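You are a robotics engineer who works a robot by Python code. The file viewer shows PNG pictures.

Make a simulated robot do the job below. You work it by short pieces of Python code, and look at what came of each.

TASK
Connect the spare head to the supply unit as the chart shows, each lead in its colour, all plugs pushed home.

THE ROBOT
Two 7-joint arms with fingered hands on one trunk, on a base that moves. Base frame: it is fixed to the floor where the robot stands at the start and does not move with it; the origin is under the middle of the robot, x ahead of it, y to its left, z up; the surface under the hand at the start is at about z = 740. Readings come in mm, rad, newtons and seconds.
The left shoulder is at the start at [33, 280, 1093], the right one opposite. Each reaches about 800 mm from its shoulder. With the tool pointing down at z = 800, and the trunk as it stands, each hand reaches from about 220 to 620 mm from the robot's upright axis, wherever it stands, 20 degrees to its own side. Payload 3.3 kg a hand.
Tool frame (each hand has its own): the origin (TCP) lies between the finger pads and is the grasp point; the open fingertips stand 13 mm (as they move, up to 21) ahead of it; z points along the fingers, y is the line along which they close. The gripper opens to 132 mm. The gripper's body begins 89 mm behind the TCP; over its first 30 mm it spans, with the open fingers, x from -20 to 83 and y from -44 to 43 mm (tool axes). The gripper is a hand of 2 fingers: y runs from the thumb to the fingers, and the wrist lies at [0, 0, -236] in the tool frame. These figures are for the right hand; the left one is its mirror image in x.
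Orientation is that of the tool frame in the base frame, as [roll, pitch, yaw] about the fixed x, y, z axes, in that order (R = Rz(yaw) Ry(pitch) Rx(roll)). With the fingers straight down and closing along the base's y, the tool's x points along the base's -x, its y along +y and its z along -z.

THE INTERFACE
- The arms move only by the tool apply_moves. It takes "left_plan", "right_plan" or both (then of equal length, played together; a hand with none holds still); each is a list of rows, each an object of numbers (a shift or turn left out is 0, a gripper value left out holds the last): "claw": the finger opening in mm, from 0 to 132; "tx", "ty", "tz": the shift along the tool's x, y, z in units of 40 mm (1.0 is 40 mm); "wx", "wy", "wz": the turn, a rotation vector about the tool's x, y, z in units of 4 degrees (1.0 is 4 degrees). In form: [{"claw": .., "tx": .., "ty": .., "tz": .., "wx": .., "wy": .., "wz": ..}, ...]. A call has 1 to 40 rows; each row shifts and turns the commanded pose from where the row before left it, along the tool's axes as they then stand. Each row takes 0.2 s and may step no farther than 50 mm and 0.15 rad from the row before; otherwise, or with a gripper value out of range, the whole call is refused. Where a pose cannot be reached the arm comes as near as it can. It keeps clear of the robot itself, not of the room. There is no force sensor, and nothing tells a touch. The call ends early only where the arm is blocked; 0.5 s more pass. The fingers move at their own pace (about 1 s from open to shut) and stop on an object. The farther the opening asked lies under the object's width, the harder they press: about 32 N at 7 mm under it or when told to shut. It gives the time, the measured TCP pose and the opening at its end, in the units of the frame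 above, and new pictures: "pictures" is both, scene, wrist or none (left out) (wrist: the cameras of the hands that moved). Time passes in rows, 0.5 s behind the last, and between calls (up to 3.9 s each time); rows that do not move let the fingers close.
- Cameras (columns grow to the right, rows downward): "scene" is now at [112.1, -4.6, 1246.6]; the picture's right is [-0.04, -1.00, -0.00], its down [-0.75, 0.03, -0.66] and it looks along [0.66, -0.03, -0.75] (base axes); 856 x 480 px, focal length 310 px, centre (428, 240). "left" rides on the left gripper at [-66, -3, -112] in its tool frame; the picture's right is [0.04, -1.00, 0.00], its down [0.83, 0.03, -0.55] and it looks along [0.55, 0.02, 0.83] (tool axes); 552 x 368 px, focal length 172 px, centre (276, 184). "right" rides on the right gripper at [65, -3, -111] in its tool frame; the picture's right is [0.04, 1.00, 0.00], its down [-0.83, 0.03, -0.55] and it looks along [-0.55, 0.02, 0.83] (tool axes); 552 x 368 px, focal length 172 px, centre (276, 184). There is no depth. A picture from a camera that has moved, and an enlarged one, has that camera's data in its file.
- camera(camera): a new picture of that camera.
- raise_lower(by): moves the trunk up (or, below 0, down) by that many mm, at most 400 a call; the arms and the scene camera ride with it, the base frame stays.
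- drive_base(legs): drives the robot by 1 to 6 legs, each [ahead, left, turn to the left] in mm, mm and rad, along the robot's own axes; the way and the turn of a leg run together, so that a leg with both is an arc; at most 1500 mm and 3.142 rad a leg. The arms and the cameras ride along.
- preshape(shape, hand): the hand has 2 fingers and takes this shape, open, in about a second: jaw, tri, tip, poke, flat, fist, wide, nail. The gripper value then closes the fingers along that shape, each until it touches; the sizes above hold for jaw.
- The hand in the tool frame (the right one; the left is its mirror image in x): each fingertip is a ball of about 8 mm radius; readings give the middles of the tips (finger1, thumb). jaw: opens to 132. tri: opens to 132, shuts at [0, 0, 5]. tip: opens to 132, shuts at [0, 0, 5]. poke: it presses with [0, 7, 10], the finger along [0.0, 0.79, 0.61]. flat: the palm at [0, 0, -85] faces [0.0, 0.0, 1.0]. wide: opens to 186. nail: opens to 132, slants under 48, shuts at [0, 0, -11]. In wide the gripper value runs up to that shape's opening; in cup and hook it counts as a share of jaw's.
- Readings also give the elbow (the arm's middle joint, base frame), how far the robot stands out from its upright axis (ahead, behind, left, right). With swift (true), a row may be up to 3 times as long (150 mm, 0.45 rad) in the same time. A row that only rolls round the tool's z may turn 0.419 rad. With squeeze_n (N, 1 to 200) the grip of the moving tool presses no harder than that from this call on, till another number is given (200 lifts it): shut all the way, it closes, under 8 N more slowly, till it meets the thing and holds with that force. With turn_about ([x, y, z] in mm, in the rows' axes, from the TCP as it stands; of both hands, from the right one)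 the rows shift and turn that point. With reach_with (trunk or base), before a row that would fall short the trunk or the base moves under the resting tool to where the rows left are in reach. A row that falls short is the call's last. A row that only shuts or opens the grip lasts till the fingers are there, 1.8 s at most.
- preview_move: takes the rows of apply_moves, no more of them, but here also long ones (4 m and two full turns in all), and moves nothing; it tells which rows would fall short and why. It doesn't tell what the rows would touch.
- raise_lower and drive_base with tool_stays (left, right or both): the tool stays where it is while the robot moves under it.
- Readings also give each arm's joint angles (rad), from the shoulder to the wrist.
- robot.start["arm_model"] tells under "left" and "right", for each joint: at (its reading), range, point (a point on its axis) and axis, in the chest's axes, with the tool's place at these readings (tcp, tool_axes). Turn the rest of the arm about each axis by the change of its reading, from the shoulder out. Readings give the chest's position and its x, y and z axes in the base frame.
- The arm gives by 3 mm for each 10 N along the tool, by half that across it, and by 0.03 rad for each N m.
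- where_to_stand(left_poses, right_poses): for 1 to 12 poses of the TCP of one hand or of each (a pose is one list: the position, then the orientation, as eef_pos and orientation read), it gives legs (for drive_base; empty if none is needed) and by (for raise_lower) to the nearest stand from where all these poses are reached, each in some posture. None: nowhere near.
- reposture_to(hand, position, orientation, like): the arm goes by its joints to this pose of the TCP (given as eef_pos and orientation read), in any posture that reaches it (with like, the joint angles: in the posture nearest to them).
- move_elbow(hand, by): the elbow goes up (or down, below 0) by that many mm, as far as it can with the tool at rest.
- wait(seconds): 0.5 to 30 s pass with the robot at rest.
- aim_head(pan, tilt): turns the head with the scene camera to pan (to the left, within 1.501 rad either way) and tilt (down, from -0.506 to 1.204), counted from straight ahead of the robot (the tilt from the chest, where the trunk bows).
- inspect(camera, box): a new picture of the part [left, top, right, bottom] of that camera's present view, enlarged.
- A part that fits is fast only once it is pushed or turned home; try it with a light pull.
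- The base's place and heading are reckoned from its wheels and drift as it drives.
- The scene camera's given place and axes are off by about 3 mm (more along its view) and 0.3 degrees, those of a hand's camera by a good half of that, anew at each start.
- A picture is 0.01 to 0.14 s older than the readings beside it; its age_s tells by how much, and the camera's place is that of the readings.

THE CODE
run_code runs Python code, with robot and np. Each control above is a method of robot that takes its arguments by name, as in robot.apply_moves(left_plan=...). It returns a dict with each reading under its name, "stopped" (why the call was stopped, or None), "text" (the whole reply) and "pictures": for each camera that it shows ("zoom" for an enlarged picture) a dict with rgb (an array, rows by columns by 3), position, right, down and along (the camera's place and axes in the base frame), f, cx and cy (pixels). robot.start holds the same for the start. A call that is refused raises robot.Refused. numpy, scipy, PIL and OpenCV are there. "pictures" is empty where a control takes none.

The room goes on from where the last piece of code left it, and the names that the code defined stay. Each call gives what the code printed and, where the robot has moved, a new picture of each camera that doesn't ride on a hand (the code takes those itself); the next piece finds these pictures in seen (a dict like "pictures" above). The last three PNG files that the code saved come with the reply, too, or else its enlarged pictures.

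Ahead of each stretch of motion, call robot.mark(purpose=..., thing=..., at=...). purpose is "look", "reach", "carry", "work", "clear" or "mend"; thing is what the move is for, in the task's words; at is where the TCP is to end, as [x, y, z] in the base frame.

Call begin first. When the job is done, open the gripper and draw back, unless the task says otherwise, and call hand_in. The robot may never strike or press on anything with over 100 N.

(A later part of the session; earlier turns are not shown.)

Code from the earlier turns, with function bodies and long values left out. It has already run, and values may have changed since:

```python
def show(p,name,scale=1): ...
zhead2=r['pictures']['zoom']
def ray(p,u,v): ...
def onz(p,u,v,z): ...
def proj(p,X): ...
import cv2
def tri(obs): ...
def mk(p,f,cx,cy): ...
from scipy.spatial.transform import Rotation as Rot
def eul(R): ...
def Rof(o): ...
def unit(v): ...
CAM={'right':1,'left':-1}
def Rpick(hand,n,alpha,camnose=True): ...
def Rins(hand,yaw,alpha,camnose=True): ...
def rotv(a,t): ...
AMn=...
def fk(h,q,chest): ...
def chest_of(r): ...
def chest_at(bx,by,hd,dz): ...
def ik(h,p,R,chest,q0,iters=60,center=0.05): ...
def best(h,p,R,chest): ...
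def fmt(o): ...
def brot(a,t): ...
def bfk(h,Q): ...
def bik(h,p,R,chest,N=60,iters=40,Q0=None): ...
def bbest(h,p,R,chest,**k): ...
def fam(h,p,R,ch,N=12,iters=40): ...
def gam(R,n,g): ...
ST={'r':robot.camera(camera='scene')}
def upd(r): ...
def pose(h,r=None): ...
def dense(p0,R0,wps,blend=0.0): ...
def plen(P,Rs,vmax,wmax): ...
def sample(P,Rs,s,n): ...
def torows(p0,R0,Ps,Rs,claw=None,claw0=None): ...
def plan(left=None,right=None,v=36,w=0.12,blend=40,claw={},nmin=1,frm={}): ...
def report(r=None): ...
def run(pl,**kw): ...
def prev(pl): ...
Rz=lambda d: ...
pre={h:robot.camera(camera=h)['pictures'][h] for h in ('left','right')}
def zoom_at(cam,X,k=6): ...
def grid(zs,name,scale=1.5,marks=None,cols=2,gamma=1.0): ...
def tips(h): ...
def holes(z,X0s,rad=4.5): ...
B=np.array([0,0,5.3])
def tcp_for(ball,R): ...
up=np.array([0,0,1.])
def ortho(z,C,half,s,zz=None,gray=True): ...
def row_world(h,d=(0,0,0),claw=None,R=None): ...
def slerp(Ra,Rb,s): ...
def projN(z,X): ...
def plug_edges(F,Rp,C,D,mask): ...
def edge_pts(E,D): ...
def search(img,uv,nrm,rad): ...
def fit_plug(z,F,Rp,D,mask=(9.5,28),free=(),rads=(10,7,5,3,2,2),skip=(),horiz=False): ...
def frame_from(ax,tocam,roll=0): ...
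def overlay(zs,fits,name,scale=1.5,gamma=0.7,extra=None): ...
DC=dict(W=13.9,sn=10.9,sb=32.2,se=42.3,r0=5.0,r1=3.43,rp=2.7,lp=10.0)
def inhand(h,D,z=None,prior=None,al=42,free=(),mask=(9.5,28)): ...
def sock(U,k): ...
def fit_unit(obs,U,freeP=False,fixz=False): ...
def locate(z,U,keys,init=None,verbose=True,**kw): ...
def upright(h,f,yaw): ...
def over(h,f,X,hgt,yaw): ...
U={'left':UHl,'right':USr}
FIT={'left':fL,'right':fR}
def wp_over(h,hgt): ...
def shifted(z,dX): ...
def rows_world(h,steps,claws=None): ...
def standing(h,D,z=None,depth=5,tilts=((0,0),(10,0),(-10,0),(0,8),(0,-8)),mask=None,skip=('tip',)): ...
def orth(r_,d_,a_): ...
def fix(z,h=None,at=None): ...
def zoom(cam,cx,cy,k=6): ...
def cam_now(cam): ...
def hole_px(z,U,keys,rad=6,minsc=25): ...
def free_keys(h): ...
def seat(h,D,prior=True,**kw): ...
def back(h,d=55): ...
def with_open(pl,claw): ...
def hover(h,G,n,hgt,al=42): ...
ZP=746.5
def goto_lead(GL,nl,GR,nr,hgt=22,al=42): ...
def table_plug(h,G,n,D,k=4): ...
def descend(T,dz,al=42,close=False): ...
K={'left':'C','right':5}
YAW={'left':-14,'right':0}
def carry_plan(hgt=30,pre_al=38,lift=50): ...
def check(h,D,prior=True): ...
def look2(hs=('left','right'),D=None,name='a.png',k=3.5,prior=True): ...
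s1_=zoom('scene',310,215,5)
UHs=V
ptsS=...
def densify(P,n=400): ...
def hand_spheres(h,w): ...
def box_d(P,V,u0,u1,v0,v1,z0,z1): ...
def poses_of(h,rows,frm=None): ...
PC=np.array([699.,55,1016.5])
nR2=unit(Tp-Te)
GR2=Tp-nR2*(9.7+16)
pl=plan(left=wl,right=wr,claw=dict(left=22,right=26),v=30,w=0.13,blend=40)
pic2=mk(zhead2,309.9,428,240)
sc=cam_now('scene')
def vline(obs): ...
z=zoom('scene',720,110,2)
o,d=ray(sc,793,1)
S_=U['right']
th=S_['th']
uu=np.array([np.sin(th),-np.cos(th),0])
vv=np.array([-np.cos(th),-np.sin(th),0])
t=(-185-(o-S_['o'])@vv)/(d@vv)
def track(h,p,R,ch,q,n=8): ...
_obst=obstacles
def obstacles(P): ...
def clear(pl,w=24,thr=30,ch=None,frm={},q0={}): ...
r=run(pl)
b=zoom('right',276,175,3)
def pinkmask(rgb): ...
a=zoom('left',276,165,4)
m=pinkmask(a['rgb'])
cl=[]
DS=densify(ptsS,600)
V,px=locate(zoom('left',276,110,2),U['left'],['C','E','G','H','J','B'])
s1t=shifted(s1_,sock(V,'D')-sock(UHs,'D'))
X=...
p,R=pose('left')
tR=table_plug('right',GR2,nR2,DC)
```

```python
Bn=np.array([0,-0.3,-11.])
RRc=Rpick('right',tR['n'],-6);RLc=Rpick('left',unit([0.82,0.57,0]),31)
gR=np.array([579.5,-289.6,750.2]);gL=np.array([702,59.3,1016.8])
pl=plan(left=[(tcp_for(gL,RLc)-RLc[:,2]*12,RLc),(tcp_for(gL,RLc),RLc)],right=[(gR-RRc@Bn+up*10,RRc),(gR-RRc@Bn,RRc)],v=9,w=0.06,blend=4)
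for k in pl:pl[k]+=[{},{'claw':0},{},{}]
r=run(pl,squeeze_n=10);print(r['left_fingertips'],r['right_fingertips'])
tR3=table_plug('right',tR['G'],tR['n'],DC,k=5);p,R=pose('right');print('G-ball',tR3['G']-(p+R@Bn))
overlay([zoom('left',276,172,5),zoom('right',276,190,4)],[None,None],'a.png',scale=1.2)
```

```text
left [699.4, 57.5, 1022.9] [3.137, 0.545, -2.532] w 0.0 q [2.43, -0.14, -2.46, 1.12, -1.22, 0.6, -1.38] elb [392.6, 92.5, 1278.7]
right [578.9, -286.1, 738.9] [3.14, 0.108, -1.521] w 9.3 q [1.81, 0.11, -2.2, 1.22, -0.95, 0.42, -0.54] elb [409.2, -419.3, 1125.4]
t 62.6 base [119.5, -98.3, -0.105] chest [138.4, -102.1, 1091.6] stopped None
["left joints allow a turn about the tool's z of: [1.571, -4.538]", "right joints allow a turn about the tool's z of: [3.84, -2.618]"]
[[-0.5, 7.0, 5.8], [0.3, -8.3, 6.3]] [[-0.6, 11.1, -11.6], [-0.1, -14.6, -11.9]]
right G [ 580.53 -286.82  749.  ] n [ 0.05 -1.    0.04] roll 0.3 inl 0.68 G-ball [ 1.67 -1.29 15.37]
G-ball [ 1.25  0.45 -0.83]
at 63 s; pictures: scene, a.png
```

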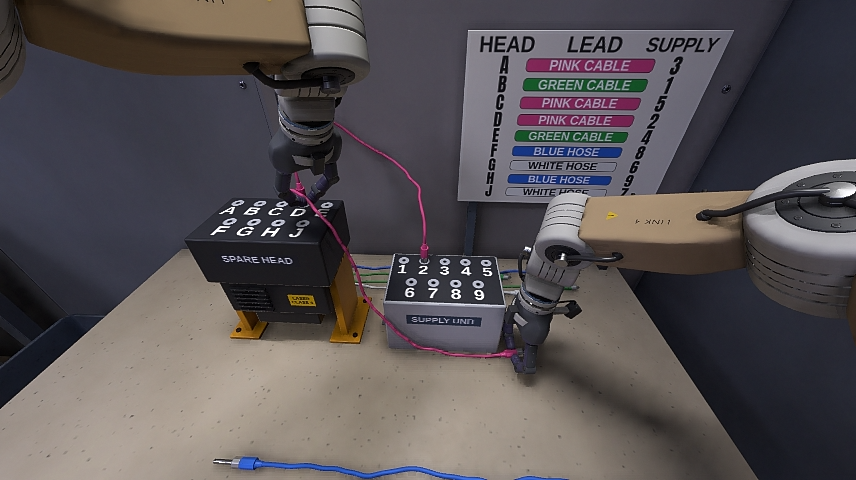

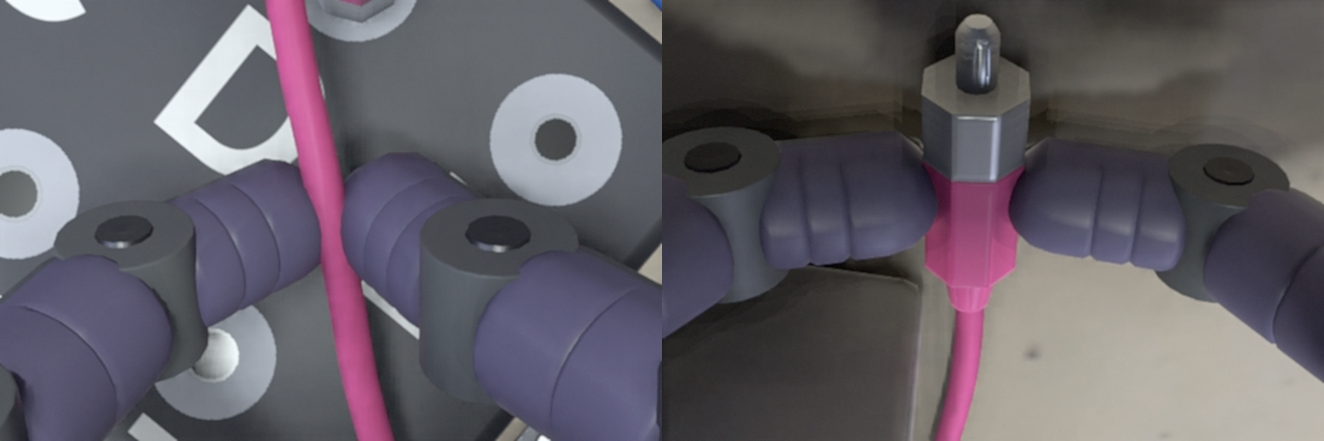

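```python
pL,RL0=pose('left');pR,RR0=pose('right')
wl=[(pL+[0,3,60],RL0),(pL+[-22,22,105],RL0),(pL+[-70,45,110],Rz(8)@RL0)]
wr=[(pR+[-15,0,12],RR0),(pR+[-55,5,70],RR0),(pR+[-85,10,90],RR0)]
pl=plan(left=wl,right=wr,v=18,w=0.08,blend=24);r=prev(pl);clear(pl,w=5)
if 'short' not in r['text']:
    r=run(pl);print(r['left_fingertips'],r['right_fingertips'])
    overlay([zoom('left',276,140,1.6),zoom('right',276,190,4)],[None,None],'a.png',scale=1.2)
```

```text
{'left_plan': 11, 'right_plan': 11} every row is in reach
left fingertips at the last pose, as now bent (base frame): [[626.0, 111.0, 1126.0], [637.0, 100.0, 1126.0]]
right fingertips at the last pose, as now bent (base frame): [[483.0, -279.0, 840.0], [509.0, -277.0, 841.0]]
left margin -0.08 {'head': (27.7, 0, 0), 'plugD': (24.4, 0, 0)} end q [2.71, -0.14, -2.52, 1.13, -1.44, 0.84, -1.53] elb [ 336.  102. 1331.]
right margin 0.37 {'table': (-11.7, 0, 0), 'supply': (8.4, 0, 16)} end q [2.04, 0.31, -2.0, 1.79, -1.08, 0.34, -0.24] elb [ 384. -473. 1192.]
left [629.0, 103.0, 1131.5] [-3.139, 0.546, -2.394] w 0.0 q [2.73, -0.12, -2.52, 1.19, -1.4, 0.83, -1.48] elb [327.7, 108.1, 1336.3]
right [493.6, -277.7, 829.8] [-3.141, 0.108, -1.521] w 9.3 q [2.04, 0.31, -1.99, 1.8, -1.09, 0.33, -0.23] elb [383.5, -472.2, 1191.9]
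t 65.5 base [119.5, -98.3, -0.105] chest [136.3, -101.2, 1093.3] stopped None
["left joints allow a turn about the tool's z of: [1.571, -4.538]", "right joints allow a turn about the tool's z of: [3.316, -2.967]"]
[[-0.5, 7.0, 5.8], [0.3, -8.3, 6.3]] [[-0.6, 11.1, -11.6], [-0.1, -14.6, -11.9]]
at 66 s; pictures: scene, a.png
```

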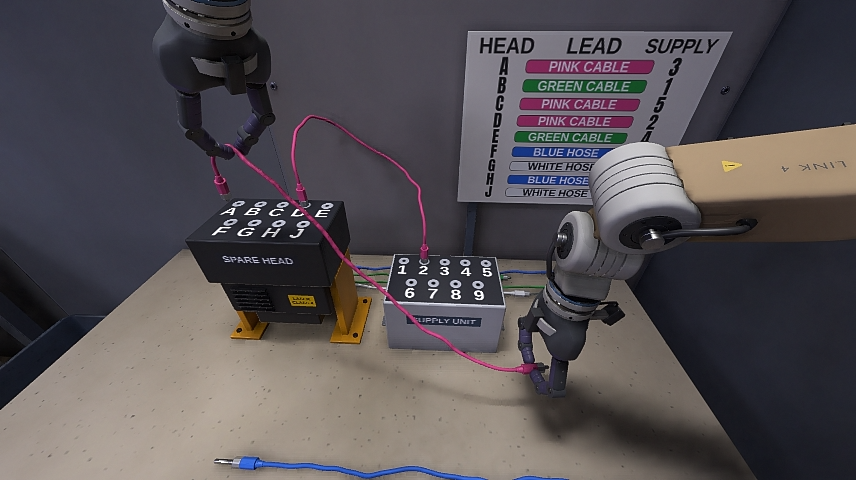

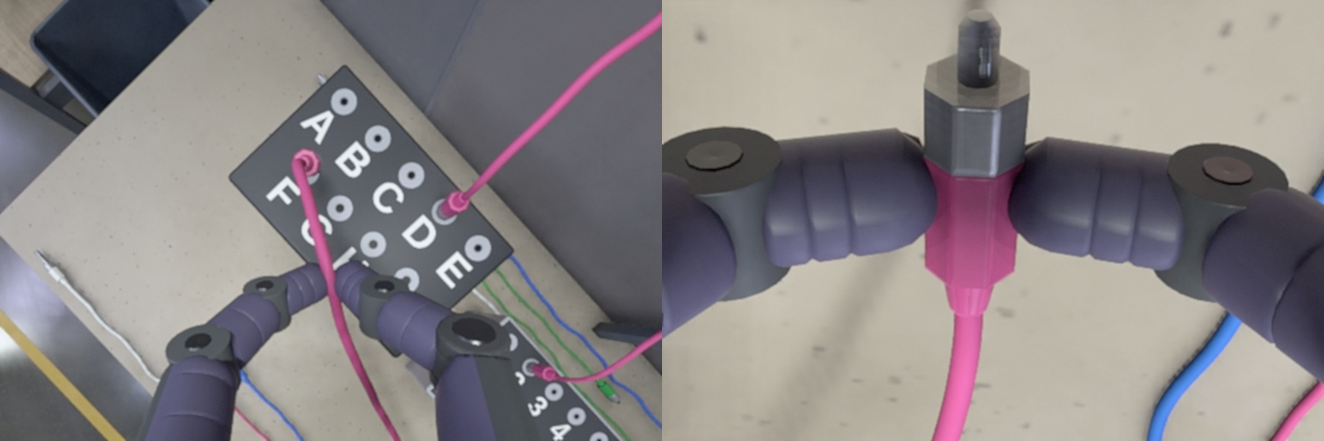

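```python
pL,RL0=pose('left');pR,RR0=pose('right')
nL1=unit([0.2,1,0]);RL1=Rpick('left',nL1,24);nR1=unit([-0.1,-1,0]);RR1=Rpick('right',nR1,0)
gR=np.array([432.,-415,750.3])
wl=[([520,135,1110],slerp(RL0,RL1,0.35)),([487,152,880],slerp(RL0,RL1,0.95)),([484,128,815],RL1),([482,92,768],RL1)]
wr=[([460,-320,830],slerp(RR0,RR1,0.5)),([440,-370,790],RR1),(gR-RR1@Bn+[0,8,14],RR1),(gR-RR1@Bn,RR1)]
pl=plan(left=wl,right=wr,v=26,w=0.1,blend=30);r=prev(pl);clear(pl,w=5)
print([round(float(np.linalg.norm(a[0]-b[0]))) for a,b in zip(poses_of('left',pl['left_plan']),poses_of('right',pl['right_plan']))])
```

```text
{'left_plan': 20, 'right_plan': 20} every row is in reach
left fingertips at the last pose, as now bent (base frame): [[474.0, 96.0, 763.0], [490.0, 93.0, 763.0]]
right fingertips at the last pose, as now bent (base frame): [[422.0, -414.0, 750.0], [447.0, -416.0, 750.0]]
left margin 0.03 {'table': (14.4, 19, 0)} end q [2.1, -0.09, -2.4, 1.95, -1.04, 0.25, 0.17] elb [ 444.  103. 1203.]
right margin 0.33 {'table': (-14.7, 19, 0), 'rwall': (-8.6, 19, 23)} end q [1.91, 0.66, -2.2, 2.04, -1.07, -0.01, -0.27] elb [ 343. -567. 1142.]
[506, 509, 515, 522, 528, 528, 527, 527, 528, 530, 533, 536, 541, 543, 542, 538, 532, 523, 515, 510]
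at 66 s; pictures: scene
```

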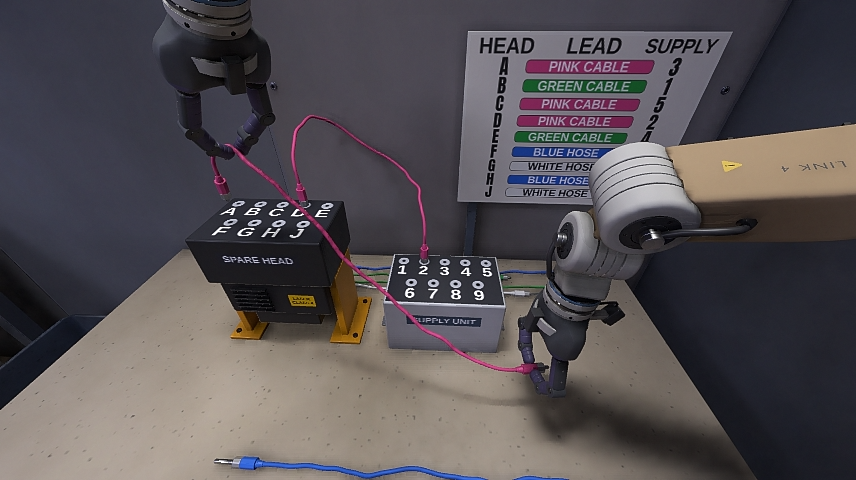

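```python
RR1=Rpick('right',nR1,8);gR=np.array([445.,-393,751.5])
wl=[([520,135,1100],slerp(RL0,RL1,0.35)),([492,166,875],slerp(RL0,RL1,0.95)),([490,142,812],RL1),([488,110,768],RL1)]
wr=[([470,-275,840],slerp(RR0,RR1,0.5)),([455,-325,800],RR1),(gR-RR1@Bn+[0,22,16],RR1),(gR-RR1@Bn,RR1)]
pl=plan(left=wl,right=wr,v=26,w=0.1,blend=30);r=prev(pl);clear(pl,w=5,thr=60)
print([round(float(np.linalg.norm(a[0]-b[0]))) for a,b in zip(poses_of('left',pl['left_plan']),poses_of('right',pl['right_plan']))])
```

```text
{'left_plan': 20, 'right_plan': 20} every row is in reach
left fingertips at the last pose, as now bent (base frame): [[481.0, 114.0, 763.0], [496.0, 111.0, 763.0]]
right fingertips at the last pose, as now bent (base frame): [[435.0, -392.0, 751.0], [460.0, -394.0, 751.0]]
left margin 0.05 {'table': (14.4, 19, 0)} end q [2.08, -0.02, -2.4, 1.97, -1.08, 0.2, 0.12] elb [ 451.  124. 1199.]
right margin 0.27 {'table': (-13.3, 19, 0), 'supply': (52.4, 0, 5), 'rwall': (54.4, 19, 23)} end q [1.91, 0.42, -2.21, 1.96, -1.14, 0.03, -0.11] elb [ 380. -507. 1151.]
[502, 498, 495, 496, 501, 504, 504, 506, 508, 511, 515, 520, 526, 530, 531, 527, 522, 516, 510, 507]
at 66 s; pictures: scene
```

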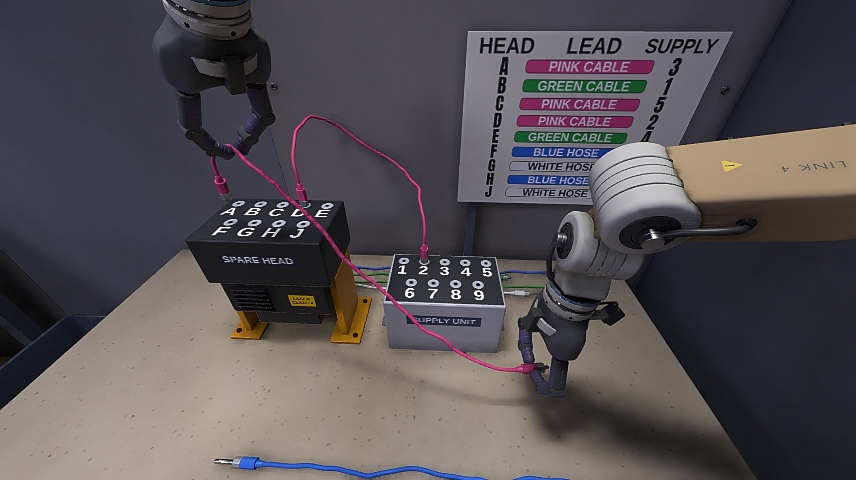

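```python
wr=[([470,-272,840],slerp(RR0,RR1,0.5)),([455,-300,800],RR1),(gR-RR1@Bn+[0,36,16],RR1),(gR-RR1@Bn,RR1)]
wl=[([520,130,1100],slerp(RL0,RL1,0.35)),([492,160,875],slerp(RL0,RL1,0.95)),([490,138,812],RL1),([488,108,768],RL1)]
pl=plan(left=wl,right=wr,v=26,w=0.1,blend=30)
print([round(float(np.linalg.norm(a[0]-b[0]))) for a,b in zip(poses_of('left',pl['left_plan']),poses_of('right',pl['right_plan']))])
r=run(pl);print(r['left_fingertips'],r['right_fingertips'])
overlay([zoom('left',276,120,1.6),zoom('right',276,190,4)],[None,None],'a.png',scale=1.2)
```

```text
[501, 497, 492, 491, 493, 494, 494, 495, 497, 500, 503, 508, 514, 519, 521, 519, 516, 511, 507, 505]
left [489.2, 107.4, 769.0] [3.138, 0.419, -1.767] w 0.0 q [2.04, 0.02, -2.33, 1.96, -1.17, 0.19, 0.12] elb [456.4, 133.7, 1189.3]
right [445.7, -393.9, 741.6] [3.141, -0.139, -1.666] w 8.0 q [1.91, 0.42, -2.2, 1.97, -1.14, 0.02, -0.1] elb [380.5, -509.0, 1152.5]
t 71.5 base [119.5, -98.3, -0.105] chest [135.3, -101.7, 1095.7] stopped None
["left joints allow a turn about the tool's z of: [3.142, -2.967]", "right joints allow a turn about the tool's z of: [3.142, -2.967]"]
[[-0.5, 7.0, 5.8], [0.3, -8.3, 6.3]] [[0.3, 9.6, -10.5], [0.3, -15.6, -11.5]]
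at 72 s; pictures: scene, a.png
```

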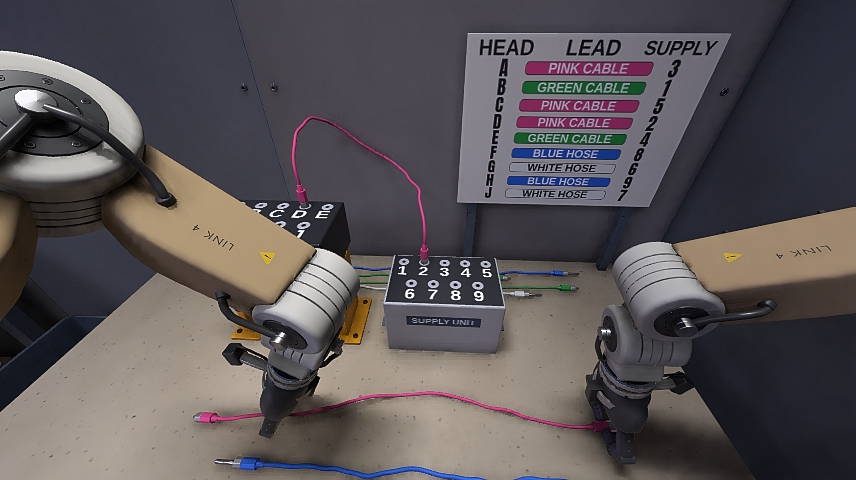

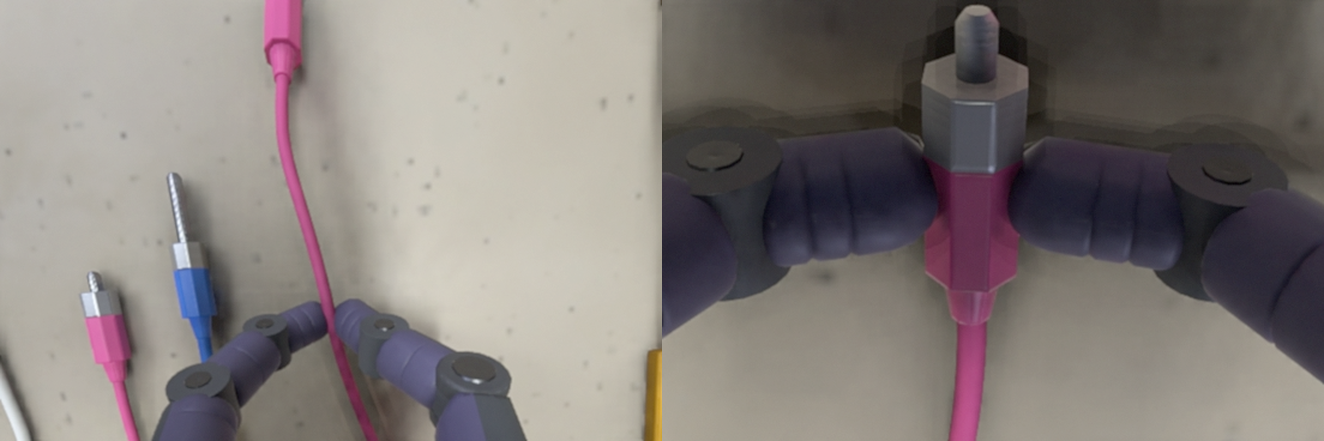

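```python
z=zoom('left',265,55,3)
a_=cam_now('left');g0=onz(a_,276+(283/1.2-276)/1.6,120+(15/1.2-184)/1.6,752);g1=onz(a_,276+(283/1.2-276)/1.6,120+(78/1.2-184)/1.6,749);print(g0,g1)
nl=unit((g0-g1)*[1,1,0]);GL=g1+nl*23.6
tL=table_plug('left',GL,nl,DC,k=3.5)
pL,RL0=pose('left');pR,RR0=pose('right')
GR=(pR+RR0@np.array([0,-3,-11]));nr=nR1
hp,hR=hover('left',tL['G'],tL['n'],20)
pl=with_open(plan(left=[(pL+[0,25,22],slerp(RL0,hR,0.2)),(hp,hR)],right=[(pR+up*22,RR0),(pR+[0,0,45],Rpick('right',nr,28))],v=24,w=0.1,blend=20),dict(left=24,right=24));r=prev(pl)
r=run(pl)
r=upd(robot.preshape(shape='jaw',hand='right'))
tR=table_plug('right',GR,nr,DC);tL=table_plug('left',tL['G'],tL['n'],DC)
overlay([tL['z'],tR['z']],[tL,tR],'a.png',scale=1.2)
```

```text
[497.42 228.12 752.  ] [491.9  208.99 749.  ]
left G [497.59 229.83 748.46] n [ 0.26  0.96 -0.  ] roll -16.3 inl 0.35 G-ball [  7.99 120.32 -15.7 ]
{'left_plan': 8, 'right_plan': 8} every row is in reach
left fingertips at the last pose, as now bent (base frame): [[489.0, 232.0, 766.0], [504.0, 228.0, 766.0]]
right fingertips at the last pose, as now bent (base frame): [[435.0, -388.0, 795.0], [460.0, -390.0, 795.0]]
left [496.3, 226.5, 770.8] [3.138, 0.728, -1.835] w 23.6 q [1.99, 0.01, -2.55, 2.08, -1.28, 0.01, 0.13] elb [461.2, 131.6, 1171.8]
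right [446.1, -393.0, 786.1] [3.137, -0.487, -1.668] w 22.1 q [2.03, 0.02, -2.29, 1.88, -1.29, 0.26, 0.09] elb [399.2, -397.8, 1190.0]
t 75.0 base [119.5, -98.3, -0.105] chest [136.9, -100.7, 1094.2] stopped None
["left joints allow a turn about the tool's z of: [3.142, -2.793]", "right joints allow a turn about the tool's z of: [2.967, -3.142]"]
right G [ 445.79 -395.35  741.63] n [-0.18 -0.98 -0.  ] roll -5.2 inl 0.48 G-ball [ -0.05   0.11 -39.69]
left G [498.76 226.43 745.82] n [ 0.27  0.96 -0.  ] roll 3.6 inl 0.34 G-ball [  1.55  -3.48 -21.03]
at 76 s; pictures: scene, a.png
```

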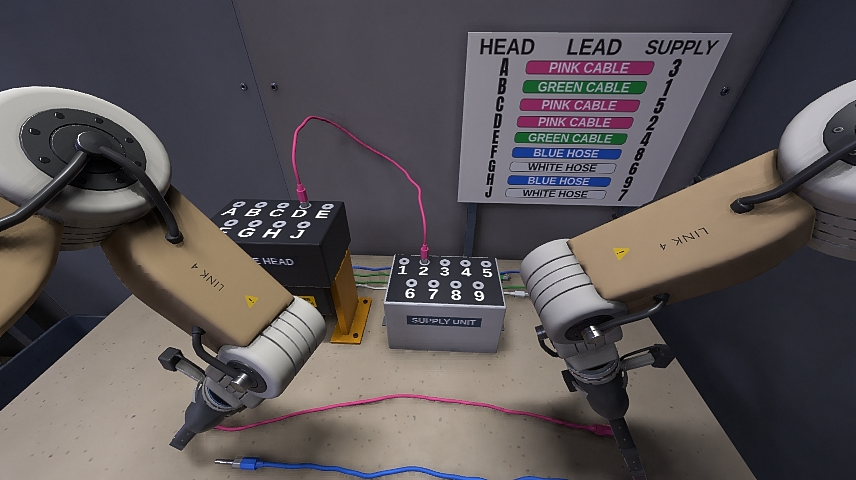

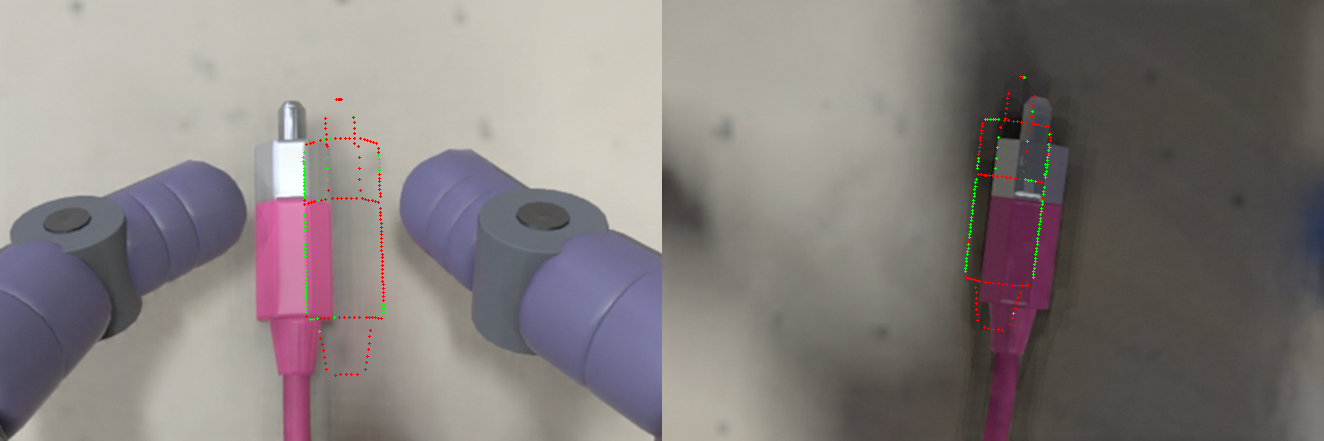

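```python
def colmask(rgb,col):
    h=cv2.cvtColor(rgb,cv2.COLOR_RGB2HSV);H_,S_,V_=h[...,0].astype(int),h[...,1],h[...,2]
    if col=='pink':return (H_>152)&(H_<176)&(S_>75)&(V_>35)
    if col=='green':return (H_>48)&(H_<82)&(S_>75)&(V_>25)
    if col=='blue':return (H_>100)&(H_<118)&(S_>110)&(V_>40)
def table_plug(h,G,n,D,k=4,col='pink',picks=None,z=None):
    G=np.array([G[0],G[1],ZP]);n=unit([n[0],n[1],0])
    z=z or zoom_at(h,G+n*(2 if D['lp']<15 else 10),k if D['lp']<15 else min(k,3.3));out=[]
    if picks is not None:
        a=onz(z,*picks[0],ZP);b=onz(z,*picks[1],ZP+2);n=unit((a-b)*[1,1,0]);G=a-n*(D['lp']+19)
    elif col!='white':
        s=0.25;O=ortho(z,G,32,s,ZP+3);m=colmask(O,col).astype(np.uint8)
        m=cv2.morphologyEx(m,cv2.MORPH_CLOSE,np.ones((5,5),np.uint8));mo=cv2.morphologyEx(m,cv2.MORPH_OPEN,cv2.getStructuringElement(cv2.MORPH_ELLIPSE,(43,43)))
        nl_,lab,st,cen=cv2.connectedComponentsWithStats(mo)
        if nl_>1:
            c0=O.shape[0]//2;i=1+np.argmin(np.hypot(*(cen[1:]-c0).T));ys,xs=np.where(lab==i);P=np.c_[-(ys-c0)*s,-(xs-c0)*s];c=P.mean(0)
            w_,v_=np.linalg.eigh(np.cov(P.T));d=v_[:,1]*np.sign(v_[:,1]@n[:2])
            if d@n[:2]>0.8:n=np.r_[d,0]
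            G=G+np.r_[c,0]+n*3.2
    lat=np.cross(up,n)
    for dl in (0,-1.8,1.8):
        for ds in (0,-2,2):
            out.append(fit_plug(z,G+(19+ds)*n+dl*lat,frame_from(-n,up),D,mask=None,horiz=True))
            if out[-1]['inl']>0.83:break
        if out[-1]['inl']>0.83:break
    f=max(out,key=lambda f:f['inl']-0.3*f['rms']);f['z']=z;f['G']=f['F']+19*f['ax'];f['n']=unit(-f['ax']*[1,1,0]);p,R=pose(h)
    roll=(np.degrees(np.arctan2(f['R'][2,1],f['R'][2,0]))+22.5)%45-22.5
    print(h,'G',f['G'],'n',f['n'],'roll %.1f inl %.2f'%(roll,f['inl']),'G-ball',f['G']-(p+R@B));return f
tR=table_plug('right',GR,nr,DC);tL=table_plug('left',tL['G'],tL['n'],DC)
overlay([tL['z'],tR['z']],[tL,tR],'a.png',scale=1.0)
```

```text
right G [ 443.09 -390.85  748.28] n [-0.18 -0.98  0.  ] roll -0.5 inl 0.85 G-ball [ -2.74   4.62 -33.04]
left G [490.02 229.55 743.75] n [0.27 0.96 0.  ] roll -2.4 inl 0.84 G-ball [ -7.19  -0.36 -23.09]
at 76 s; pictures: a.png
```

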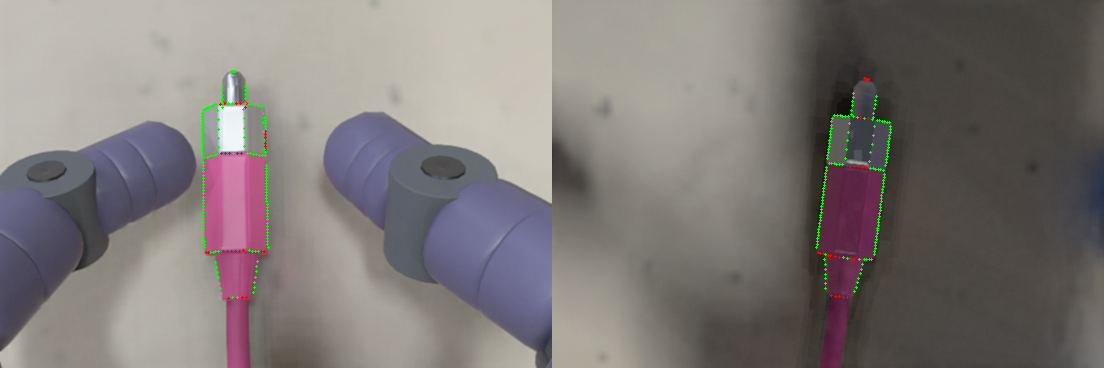

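```python
def descend(T,dz,al=42,close=True,pre=10):
    W={}
    for h,f in T.items():
        a=al[h] if isinstance(al,dict) else al
        R=Rpick(h,f['n'],a);G=np.array([f['G'][0],f['G'][1],dz[h]]);W[h]=[(tcp_for(G+up*pre,R),R),(tcp_for(G,R),R)]
    pl=plan(**W,v=10,w=0.07,blend=4)
    if close:
        for k in pl:pl[k]+=[{},{'claw':0},{},{},{}]
    return pl
ZB=dict(left=749.2,right=748.7)
pl=descend(dict(left=tL,right=tR),ZB,al=dict(left=42,right=41),pre=14)
pl={'left_plan':[{}]+pl['left_plan'],'right_plan':[{'claw':24}]+pl['right_plan']}
r=prev(pl);clear(pl)
if 'short' not in r['text']:
    robot.mark(purpose='reach',thing='pink cable',at=tR['G'].tolist())
    r=run(pl,squeeze_n=8);print(r['left_fingertips'],r['right_fingertips'])
    for h in ('left','right'): FIT[h]=inhand(h,DC)
    overlay([FIT['left']['z'],FIT['right']['z']],[None,None],'a.png',scale=1.0)
```

```text
{'left_plan': 13, 'right_plan': 13} every row is in reach
left fingertips at the last pose, as now bent (base frame): [[469.0, 235.0, 749.0], [509.0, 223.0, 749.0]]
right fingertips at the last pose, as now bent (base frame): [[369.0, -378.0, 748.0], [514.0, -406.0, 749.0]]
left margin 0.01 {'table': (0.4, 7, 0)} end q [1.91, -0.0, -2.55, 2.05, -1.3, -0.03, 0.15] elb [ 467.  130. 1150.]
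right margin 0.09 {'table': (-0.1, 7, 0)} end q [1.84, -0.27, -2.45, 1.53, -1.38, 0.39, 0.09] elb [ 407. -316. 1130.]
left [487.8, 225.0, 753.0] [-3.131, 0.74, -1.836] w 9.4 q [1.93, -0.02, -2.56, 2.08, -1.29, -0.02, 0.19] elb [464.7, 124.2, 1156.0]
right [442.8, -389.1, 752.8] [-3.128, -0.728, -1.77] w 11.9 q [1.88, -0.29, -2.47, 1.57, -1.35, 0.41, 0.13] elb [400.9, -310.5, 1136.0]
t 81.4 base [119.5, -98.3, -0.105] chest [137.2, -100.6, 1090.8] stopped None
["left joints allow a turn about the tool's z of: [3.142, -2.793]", "right joints allow a turn about the tool's z of: [2.793, -0.175]"]
[[-0.5, 12.8, 5.2], [-0.1, -12.9, 4.7]] [[0.2, 11.7, 4.5], [0.6, -13.2, 3.8]]
left tip_t [-17.08   0.57  27.79] alpha 41.5 side -0.4 s 18.0 off 5.5 inl 0.83 rms 0.30 tip [495.75 255.33 743.99] ax [-0.28 -0.96 -0.02] {}
right tip_t [18.77  0.1  25.48] alpha 41.7 side 0.4 s 17.7 off 2.6 inl 0.63 rms 0.28 tip [ 436.92 -419.5   746.27] ax [ 0.2   0.98 -0.  ] {}
at 81 s; pictures: scene, a.png
```

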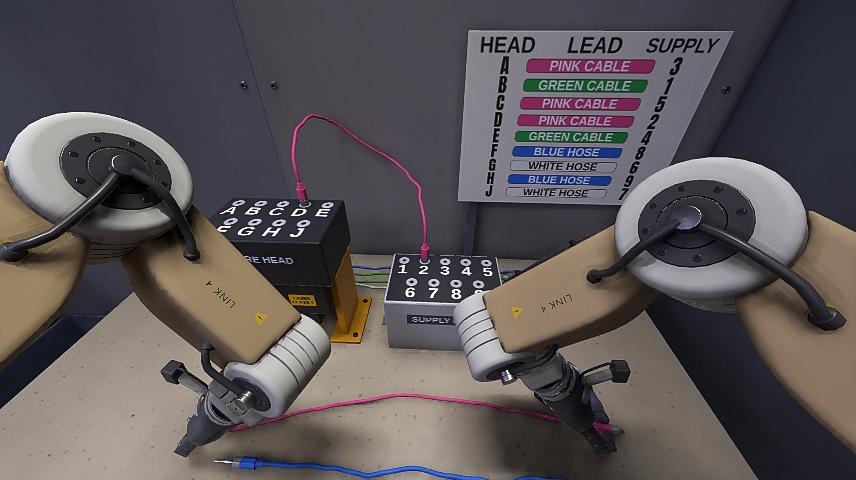

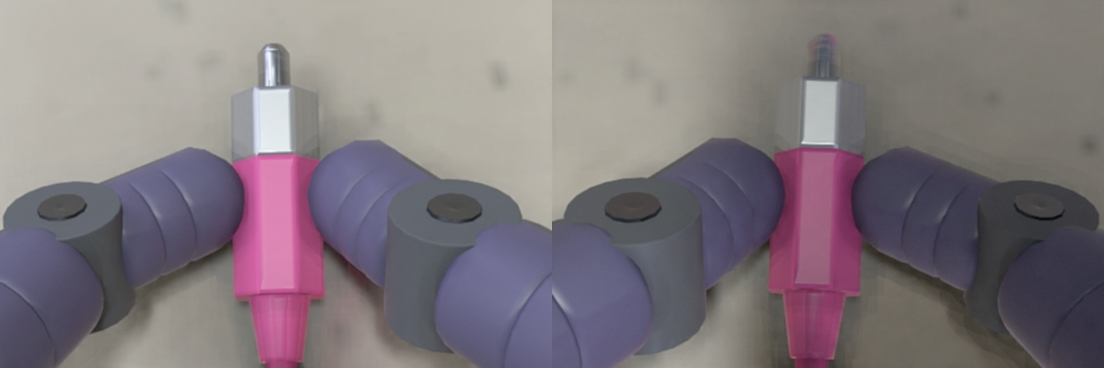

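```python
robot.mark(purpose='carry',thing='pink cable',at=(sock(U['right'],5)+up*45).tolist())
def rollof(h,f):
    a=np.radians(f['al']);c=np.array([np.sin(a)*CAM[h],0,-np.cos(a)]);v=f['Rt'].T@c;return (np.degrees(np.arctan2(v[1],v[0]))+22.5)%45-22.5
def grips(hs=('left','right'),D=None,name='a.png',prior=True,al=41):
    for h in hs:
        FIT[h]=inhand(h,D or DC,prior=FIT[h] if prior else None,al=al);print('   roll %.1f'%rollof(h,FIT[h]),ST['r'][h+'_fingertips'])
    overlay([FIT[h]['z'] for h in hs],[None]*len(hs),name,scale=1.0)
r=run(dict(left_plan=rows_world('left',[(0,0,5),(0,-1,10),(0,-2,10),(0,-1,6)]),right_plan=rows_world('right',[(0,0,5),(0,1,10),(0,2,10),(0,1,6)])))
grips()
```

```text
left [488.3, 221.7, 783.6] [-3.135, 0.737, -1.84] w 8.4 q [2.03, -0.0, -2.51, 2.14, -1.31, 0.04, 0.18] elb [458.1, 129.4, 1180.9]
right [443.1, -384.8, 782.2] [-3.137, -0.722, -1.763] w 10.3 q [1.96, -0.27, -2.41, 1.62, -1.38, 0.46, 0.12] elb [402.6, -316.8, 1157.7]
t 83.3 base [119.5, -98.3, -0.105] chest [137.5, -100.6, 1090.8] stopped None
["left joints allow a turn about the tool's z of: [3.142, -2.793]", "right joints allow a turn about the tool's z of: [2.793, -0.175]"]
left tip_t [-17.95   0.88  27.26] alpha 39.7 side -0.3 s 18.1 off 5.4 inl 0.78 rms 0.34 tip [496.03 252.36 775.47] ax [-0.27 -0.96 -0.04] {}
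   roll -3.4 [[0.4, 14.2, 4.9], [-0.1, -12.9, 4.7]]
right tip_t [19.8   0.43 25.27] alpha 38.3 side -0.1 s 18.2 off 3.4 inl 0.78 rms 0.33 tip [ 436.76 -415.72  776.32] ax [ 0.19  0.98 -0.05] {}
   roll -5.9 [[-0.7, 13.1, 5.2], [0.0, -13.7, 4.9]]
at 83 s; pictures: scene, a.png
```

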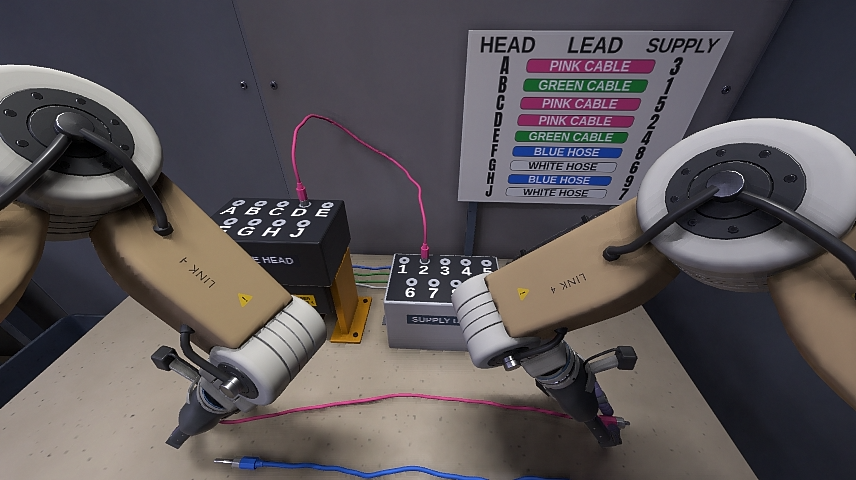

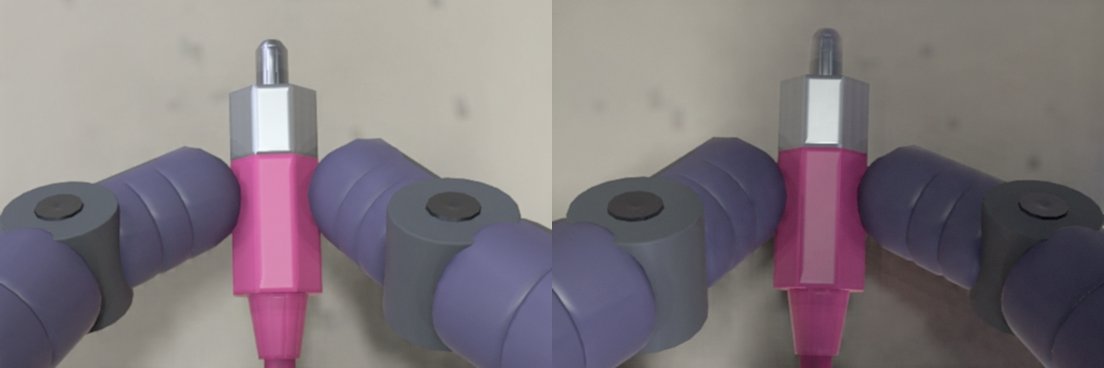

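```python
def carry_wps(hgt=20,pre_al=37):
    W={}
    for h in ('left','right'):
        p,R=pose(h);f=dict(FIT[h]);D=f['D'];a=np.radians(pre_al);n=np.array([np.cos(a)*CAM[h],0,np.sin(a)]);c=np.array([np.sin(a)*CAM[h],0,-np.cos(a)])
        f.update(al=pre_al,axt=-n,tipt=B-f['off']*c+(f['s']+D['lp'])*n)
        X=sock(U[h],K[h]);pe,Re=over(h,f,X,hgt,YAW[h])
        mid=pe+np.array([-150,0,45 if h=='left' else 40])
        W[h]=[(mid,Re),(pe,Re)]
    return W
W=carry_wps()
pl=plan(left=W['left'][:1],right=W['right'][:1],v=30,w=0.105);r=prev(pl);clear(pl,w=10)
if 'short' not in r['text']:
    r=run(pl);grips()
```

```text
{'left_plan': 23, 'right_plan': 23} every row is in reach
left fingertips at the last pose, as now bent (base frame): [[583.0, 107.0, 1082.0], [589.0, 133.0, 1082.0]]
right fingertips at the last pose, as now bent (base frame): [[545.0, -237.0, 960.0], [545.0, -264.0, 960.0]]
left margin 0.04 {} end q [2.93, 0.83, -2.18, 2.4, -1.06, -0.06, 1.39] elb [ 280.  368. 1290.]
right margin 0.09 {} end q [2.41, 0.03, -1.96, 2.37, -1.33, -0.44, 2.24] elb [ 342. -385. 1287.]
left [583.1, 122.4, 1086.3] [3.14, -0.927, -0.241] w 8.4 q [2.78, 0.89, -1.96, 2.41, -1.21, -0.06, 1.39] elb [300.4, 375.5, 1270.1]
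right [540.3, -249.7, 963.2] [-3.141, 0.922, -3.138] w 10.3 q [2.49, -0.01, -2.03, 2.38, -1.22, -0.44, 2.25] elb [323.7, -376.9, 1304.3]
t 88.4 base [119.5, -98.3, -0.105] chest [135.1, -99.4, 1092.3] stopped None
["left joints allow a turn about the tool's z of: [4.363, -1.571]", "right joints allow a turn about the tool's z of: [0.698, -5.236]"]
left tip_t [-20.45   0.37  24.43] alpha 32.3 side -1.4 s 17.8 off 5.2 inl 0.75 rms 0.31 tip [ 590.06  120.27 1055.28] ax [ 0.07 -0.04  1.  ] {}
   roll -3.0 [[0.4, 14.2, 4.9], [-0.1, -12.9, 4.7]]
right tip_t [19.39 -0.49 27.5 ] alpha 30.8 side -1.9 s 18.3 off 9.0 inl 0.67 rms 0.36 tip [ 550.49 -250.17  931.13] ax [0.11 0.03 0.99] {}
   roll 0.3 [[-0.7, 13.1, 5.2], [0.4, -12.4, 5.2]]
at 90 s; pictures: scene, a.png
```

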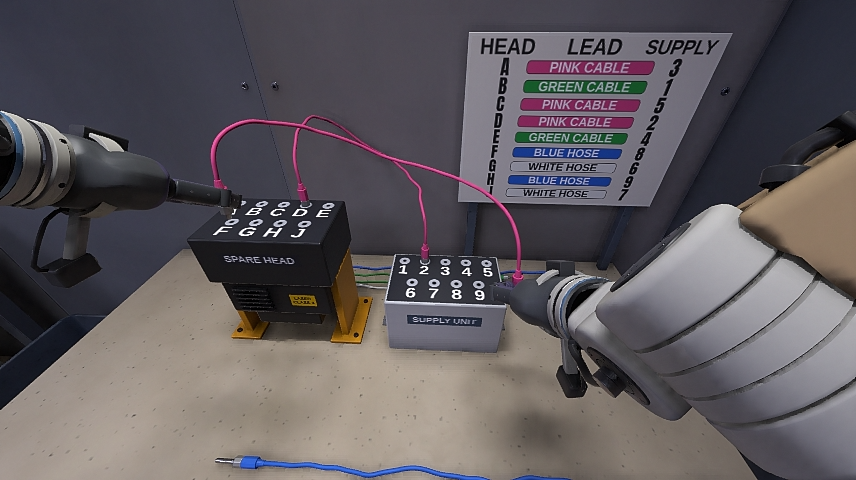

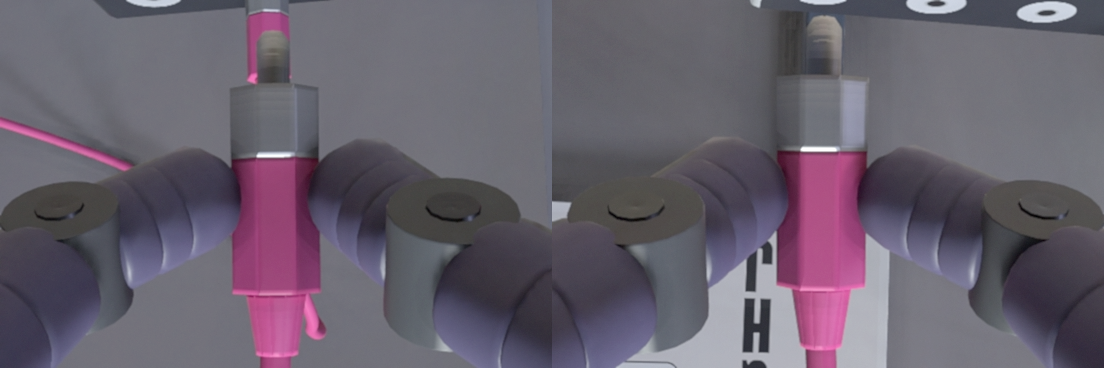

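```python
def inhand(h,D,z=None,prior=None,al=36,free=(),mask=(9.5,28),quiet=False):
    p,R=pose(h)
    if z is None: z=zoom(h,276,164 if D['lp']<15 else 152,4.5 if D['lp']<15 else 3.6)
    z=fix(z,h);out=[]
    sc=lambda f:f['inl']-0.3*f['rms']
    if prior is not None:
        out.append(fit_plug(z,p+R@prior['Ft'],R@prior['Rt'],D,free=free,rads=(6,4,3,2,2),mask=mask));al=prior['al']
    for da,roll,ds,off in ((0,0,18,3),(-7,0,18,3),(0,0,20,0),(6,0,18,4),(-3,22,19,5),(0,0,16,3),(-12,0,18,3),(0,22,18,-2),(0,0,21,3)):
        if out and max(sc(f) for f in out)>0.78:break
        a=np.radians(al+da);n=R@np.array([np.cos(a)*CAM[h],0,np.sin(a)]);c=R@np.array([np.sin(a)*CAM[h],0,-np.cos(a)])
        out.append(fit_plug(z,p+R@B-off*c+ds*n,frame_from(-n,c,roll),D,free=free,mask=mask))
    f=max(out,key=sc);f['z']=z
    f['Ft']=R.T@(f['F']-p);f['Rt']=R.T@f['R'];f['tipt']=R.T@(f['tip']-p);f['axt']=R.T@f['ax']
    at=-f['axt'];f['al']=np.degrees(np.arctan2(at[2],at[0]*CAM[h]));f['side']=np.degrees(np.arcsin(at[1]))
    a=np.radians(f['al']);c=R@np.array([np.sin(a)*CAM[h],0,-np.cos(a)])
    d=(p+R@B)-f['F'];f['s']=d@f['ax'];f['off']=(d-f['s']*f['ax'])@c
    if not quiet:print(h,'tip_t',f['tipt'],'alpha %.1f side %.1f s %.1f off %.1f roll %.0f inl %.2f rms %.2f'%(f['al'],f['side'],f['s'],f['off'],rollof(h,f),f['inl'],f['rms']),{k:round(float(f['D'][k]),2) for k in free} or '')
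    return f
for h in ('left','right'): FIT[h]=inhand(h,DC,al=31)
overlay([FIT[h]['z'] for h in ('left','right')],[FIT[h] for h in ('left','right')],'a.png',scale=1.2)
for h in ('left','right'):
    z=zoom_at(h,sock(U[h],K[h])+[-25,0,0],2.2);U[h],_=locate(z,U[h],free_keys(h)+[K[h]])
pl=plan(left=[wp_over('left',26),wp_over('left',9)],right=[wp_over('right',26),wp_over('right',9)],v=26,blend=24);r=prev(pl);clear(pl,w=10)
```

```text
left tip_t [-20.9    0.57  23.89] alpha 30.3 side -1.1 s 17.7 off 5.5 roll 3 inl 0.90 rms 0.32 
right tip_t [23.52 -0.16 20.94] alpha 24.8 side -1.4 s 18.2 off 4.3 roll -8 inl 0.75 rms 0.37 
no holes
holes [1] o [715.96 -90.12 870.7 ] th -6.46 rms 0.000
{'left_plan': 9, 'right_plan': 9} every row is in reach
left fingertips at the last pose, as now bent (base frame): [[733.0, 107.0, 1024.0], [739.0, 132.0, 1023.0]]
right fingertips at the last pose, as now bent (base frame): [[694.0, -239.0, 908.0], [694.0, -265.0, 907.0]]
left margin 0.14 {'head': (27.3, 8, 0), 'plugD': (14.1, 8, 8)} end q [2.34, 0.84, -2.13, 1.94, -0.74, -0.4, 0.88] elb [ 374.  360. 1217.]
right margin 0.18 {'supply': (24.6, 8, 19)} end q [2.07, 0.04, -2.28, 1.8, -0.84, -0.85, 1.63] elb [ 393. -399. 1199.]
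at 91 s; pictures: scene, a.png
```

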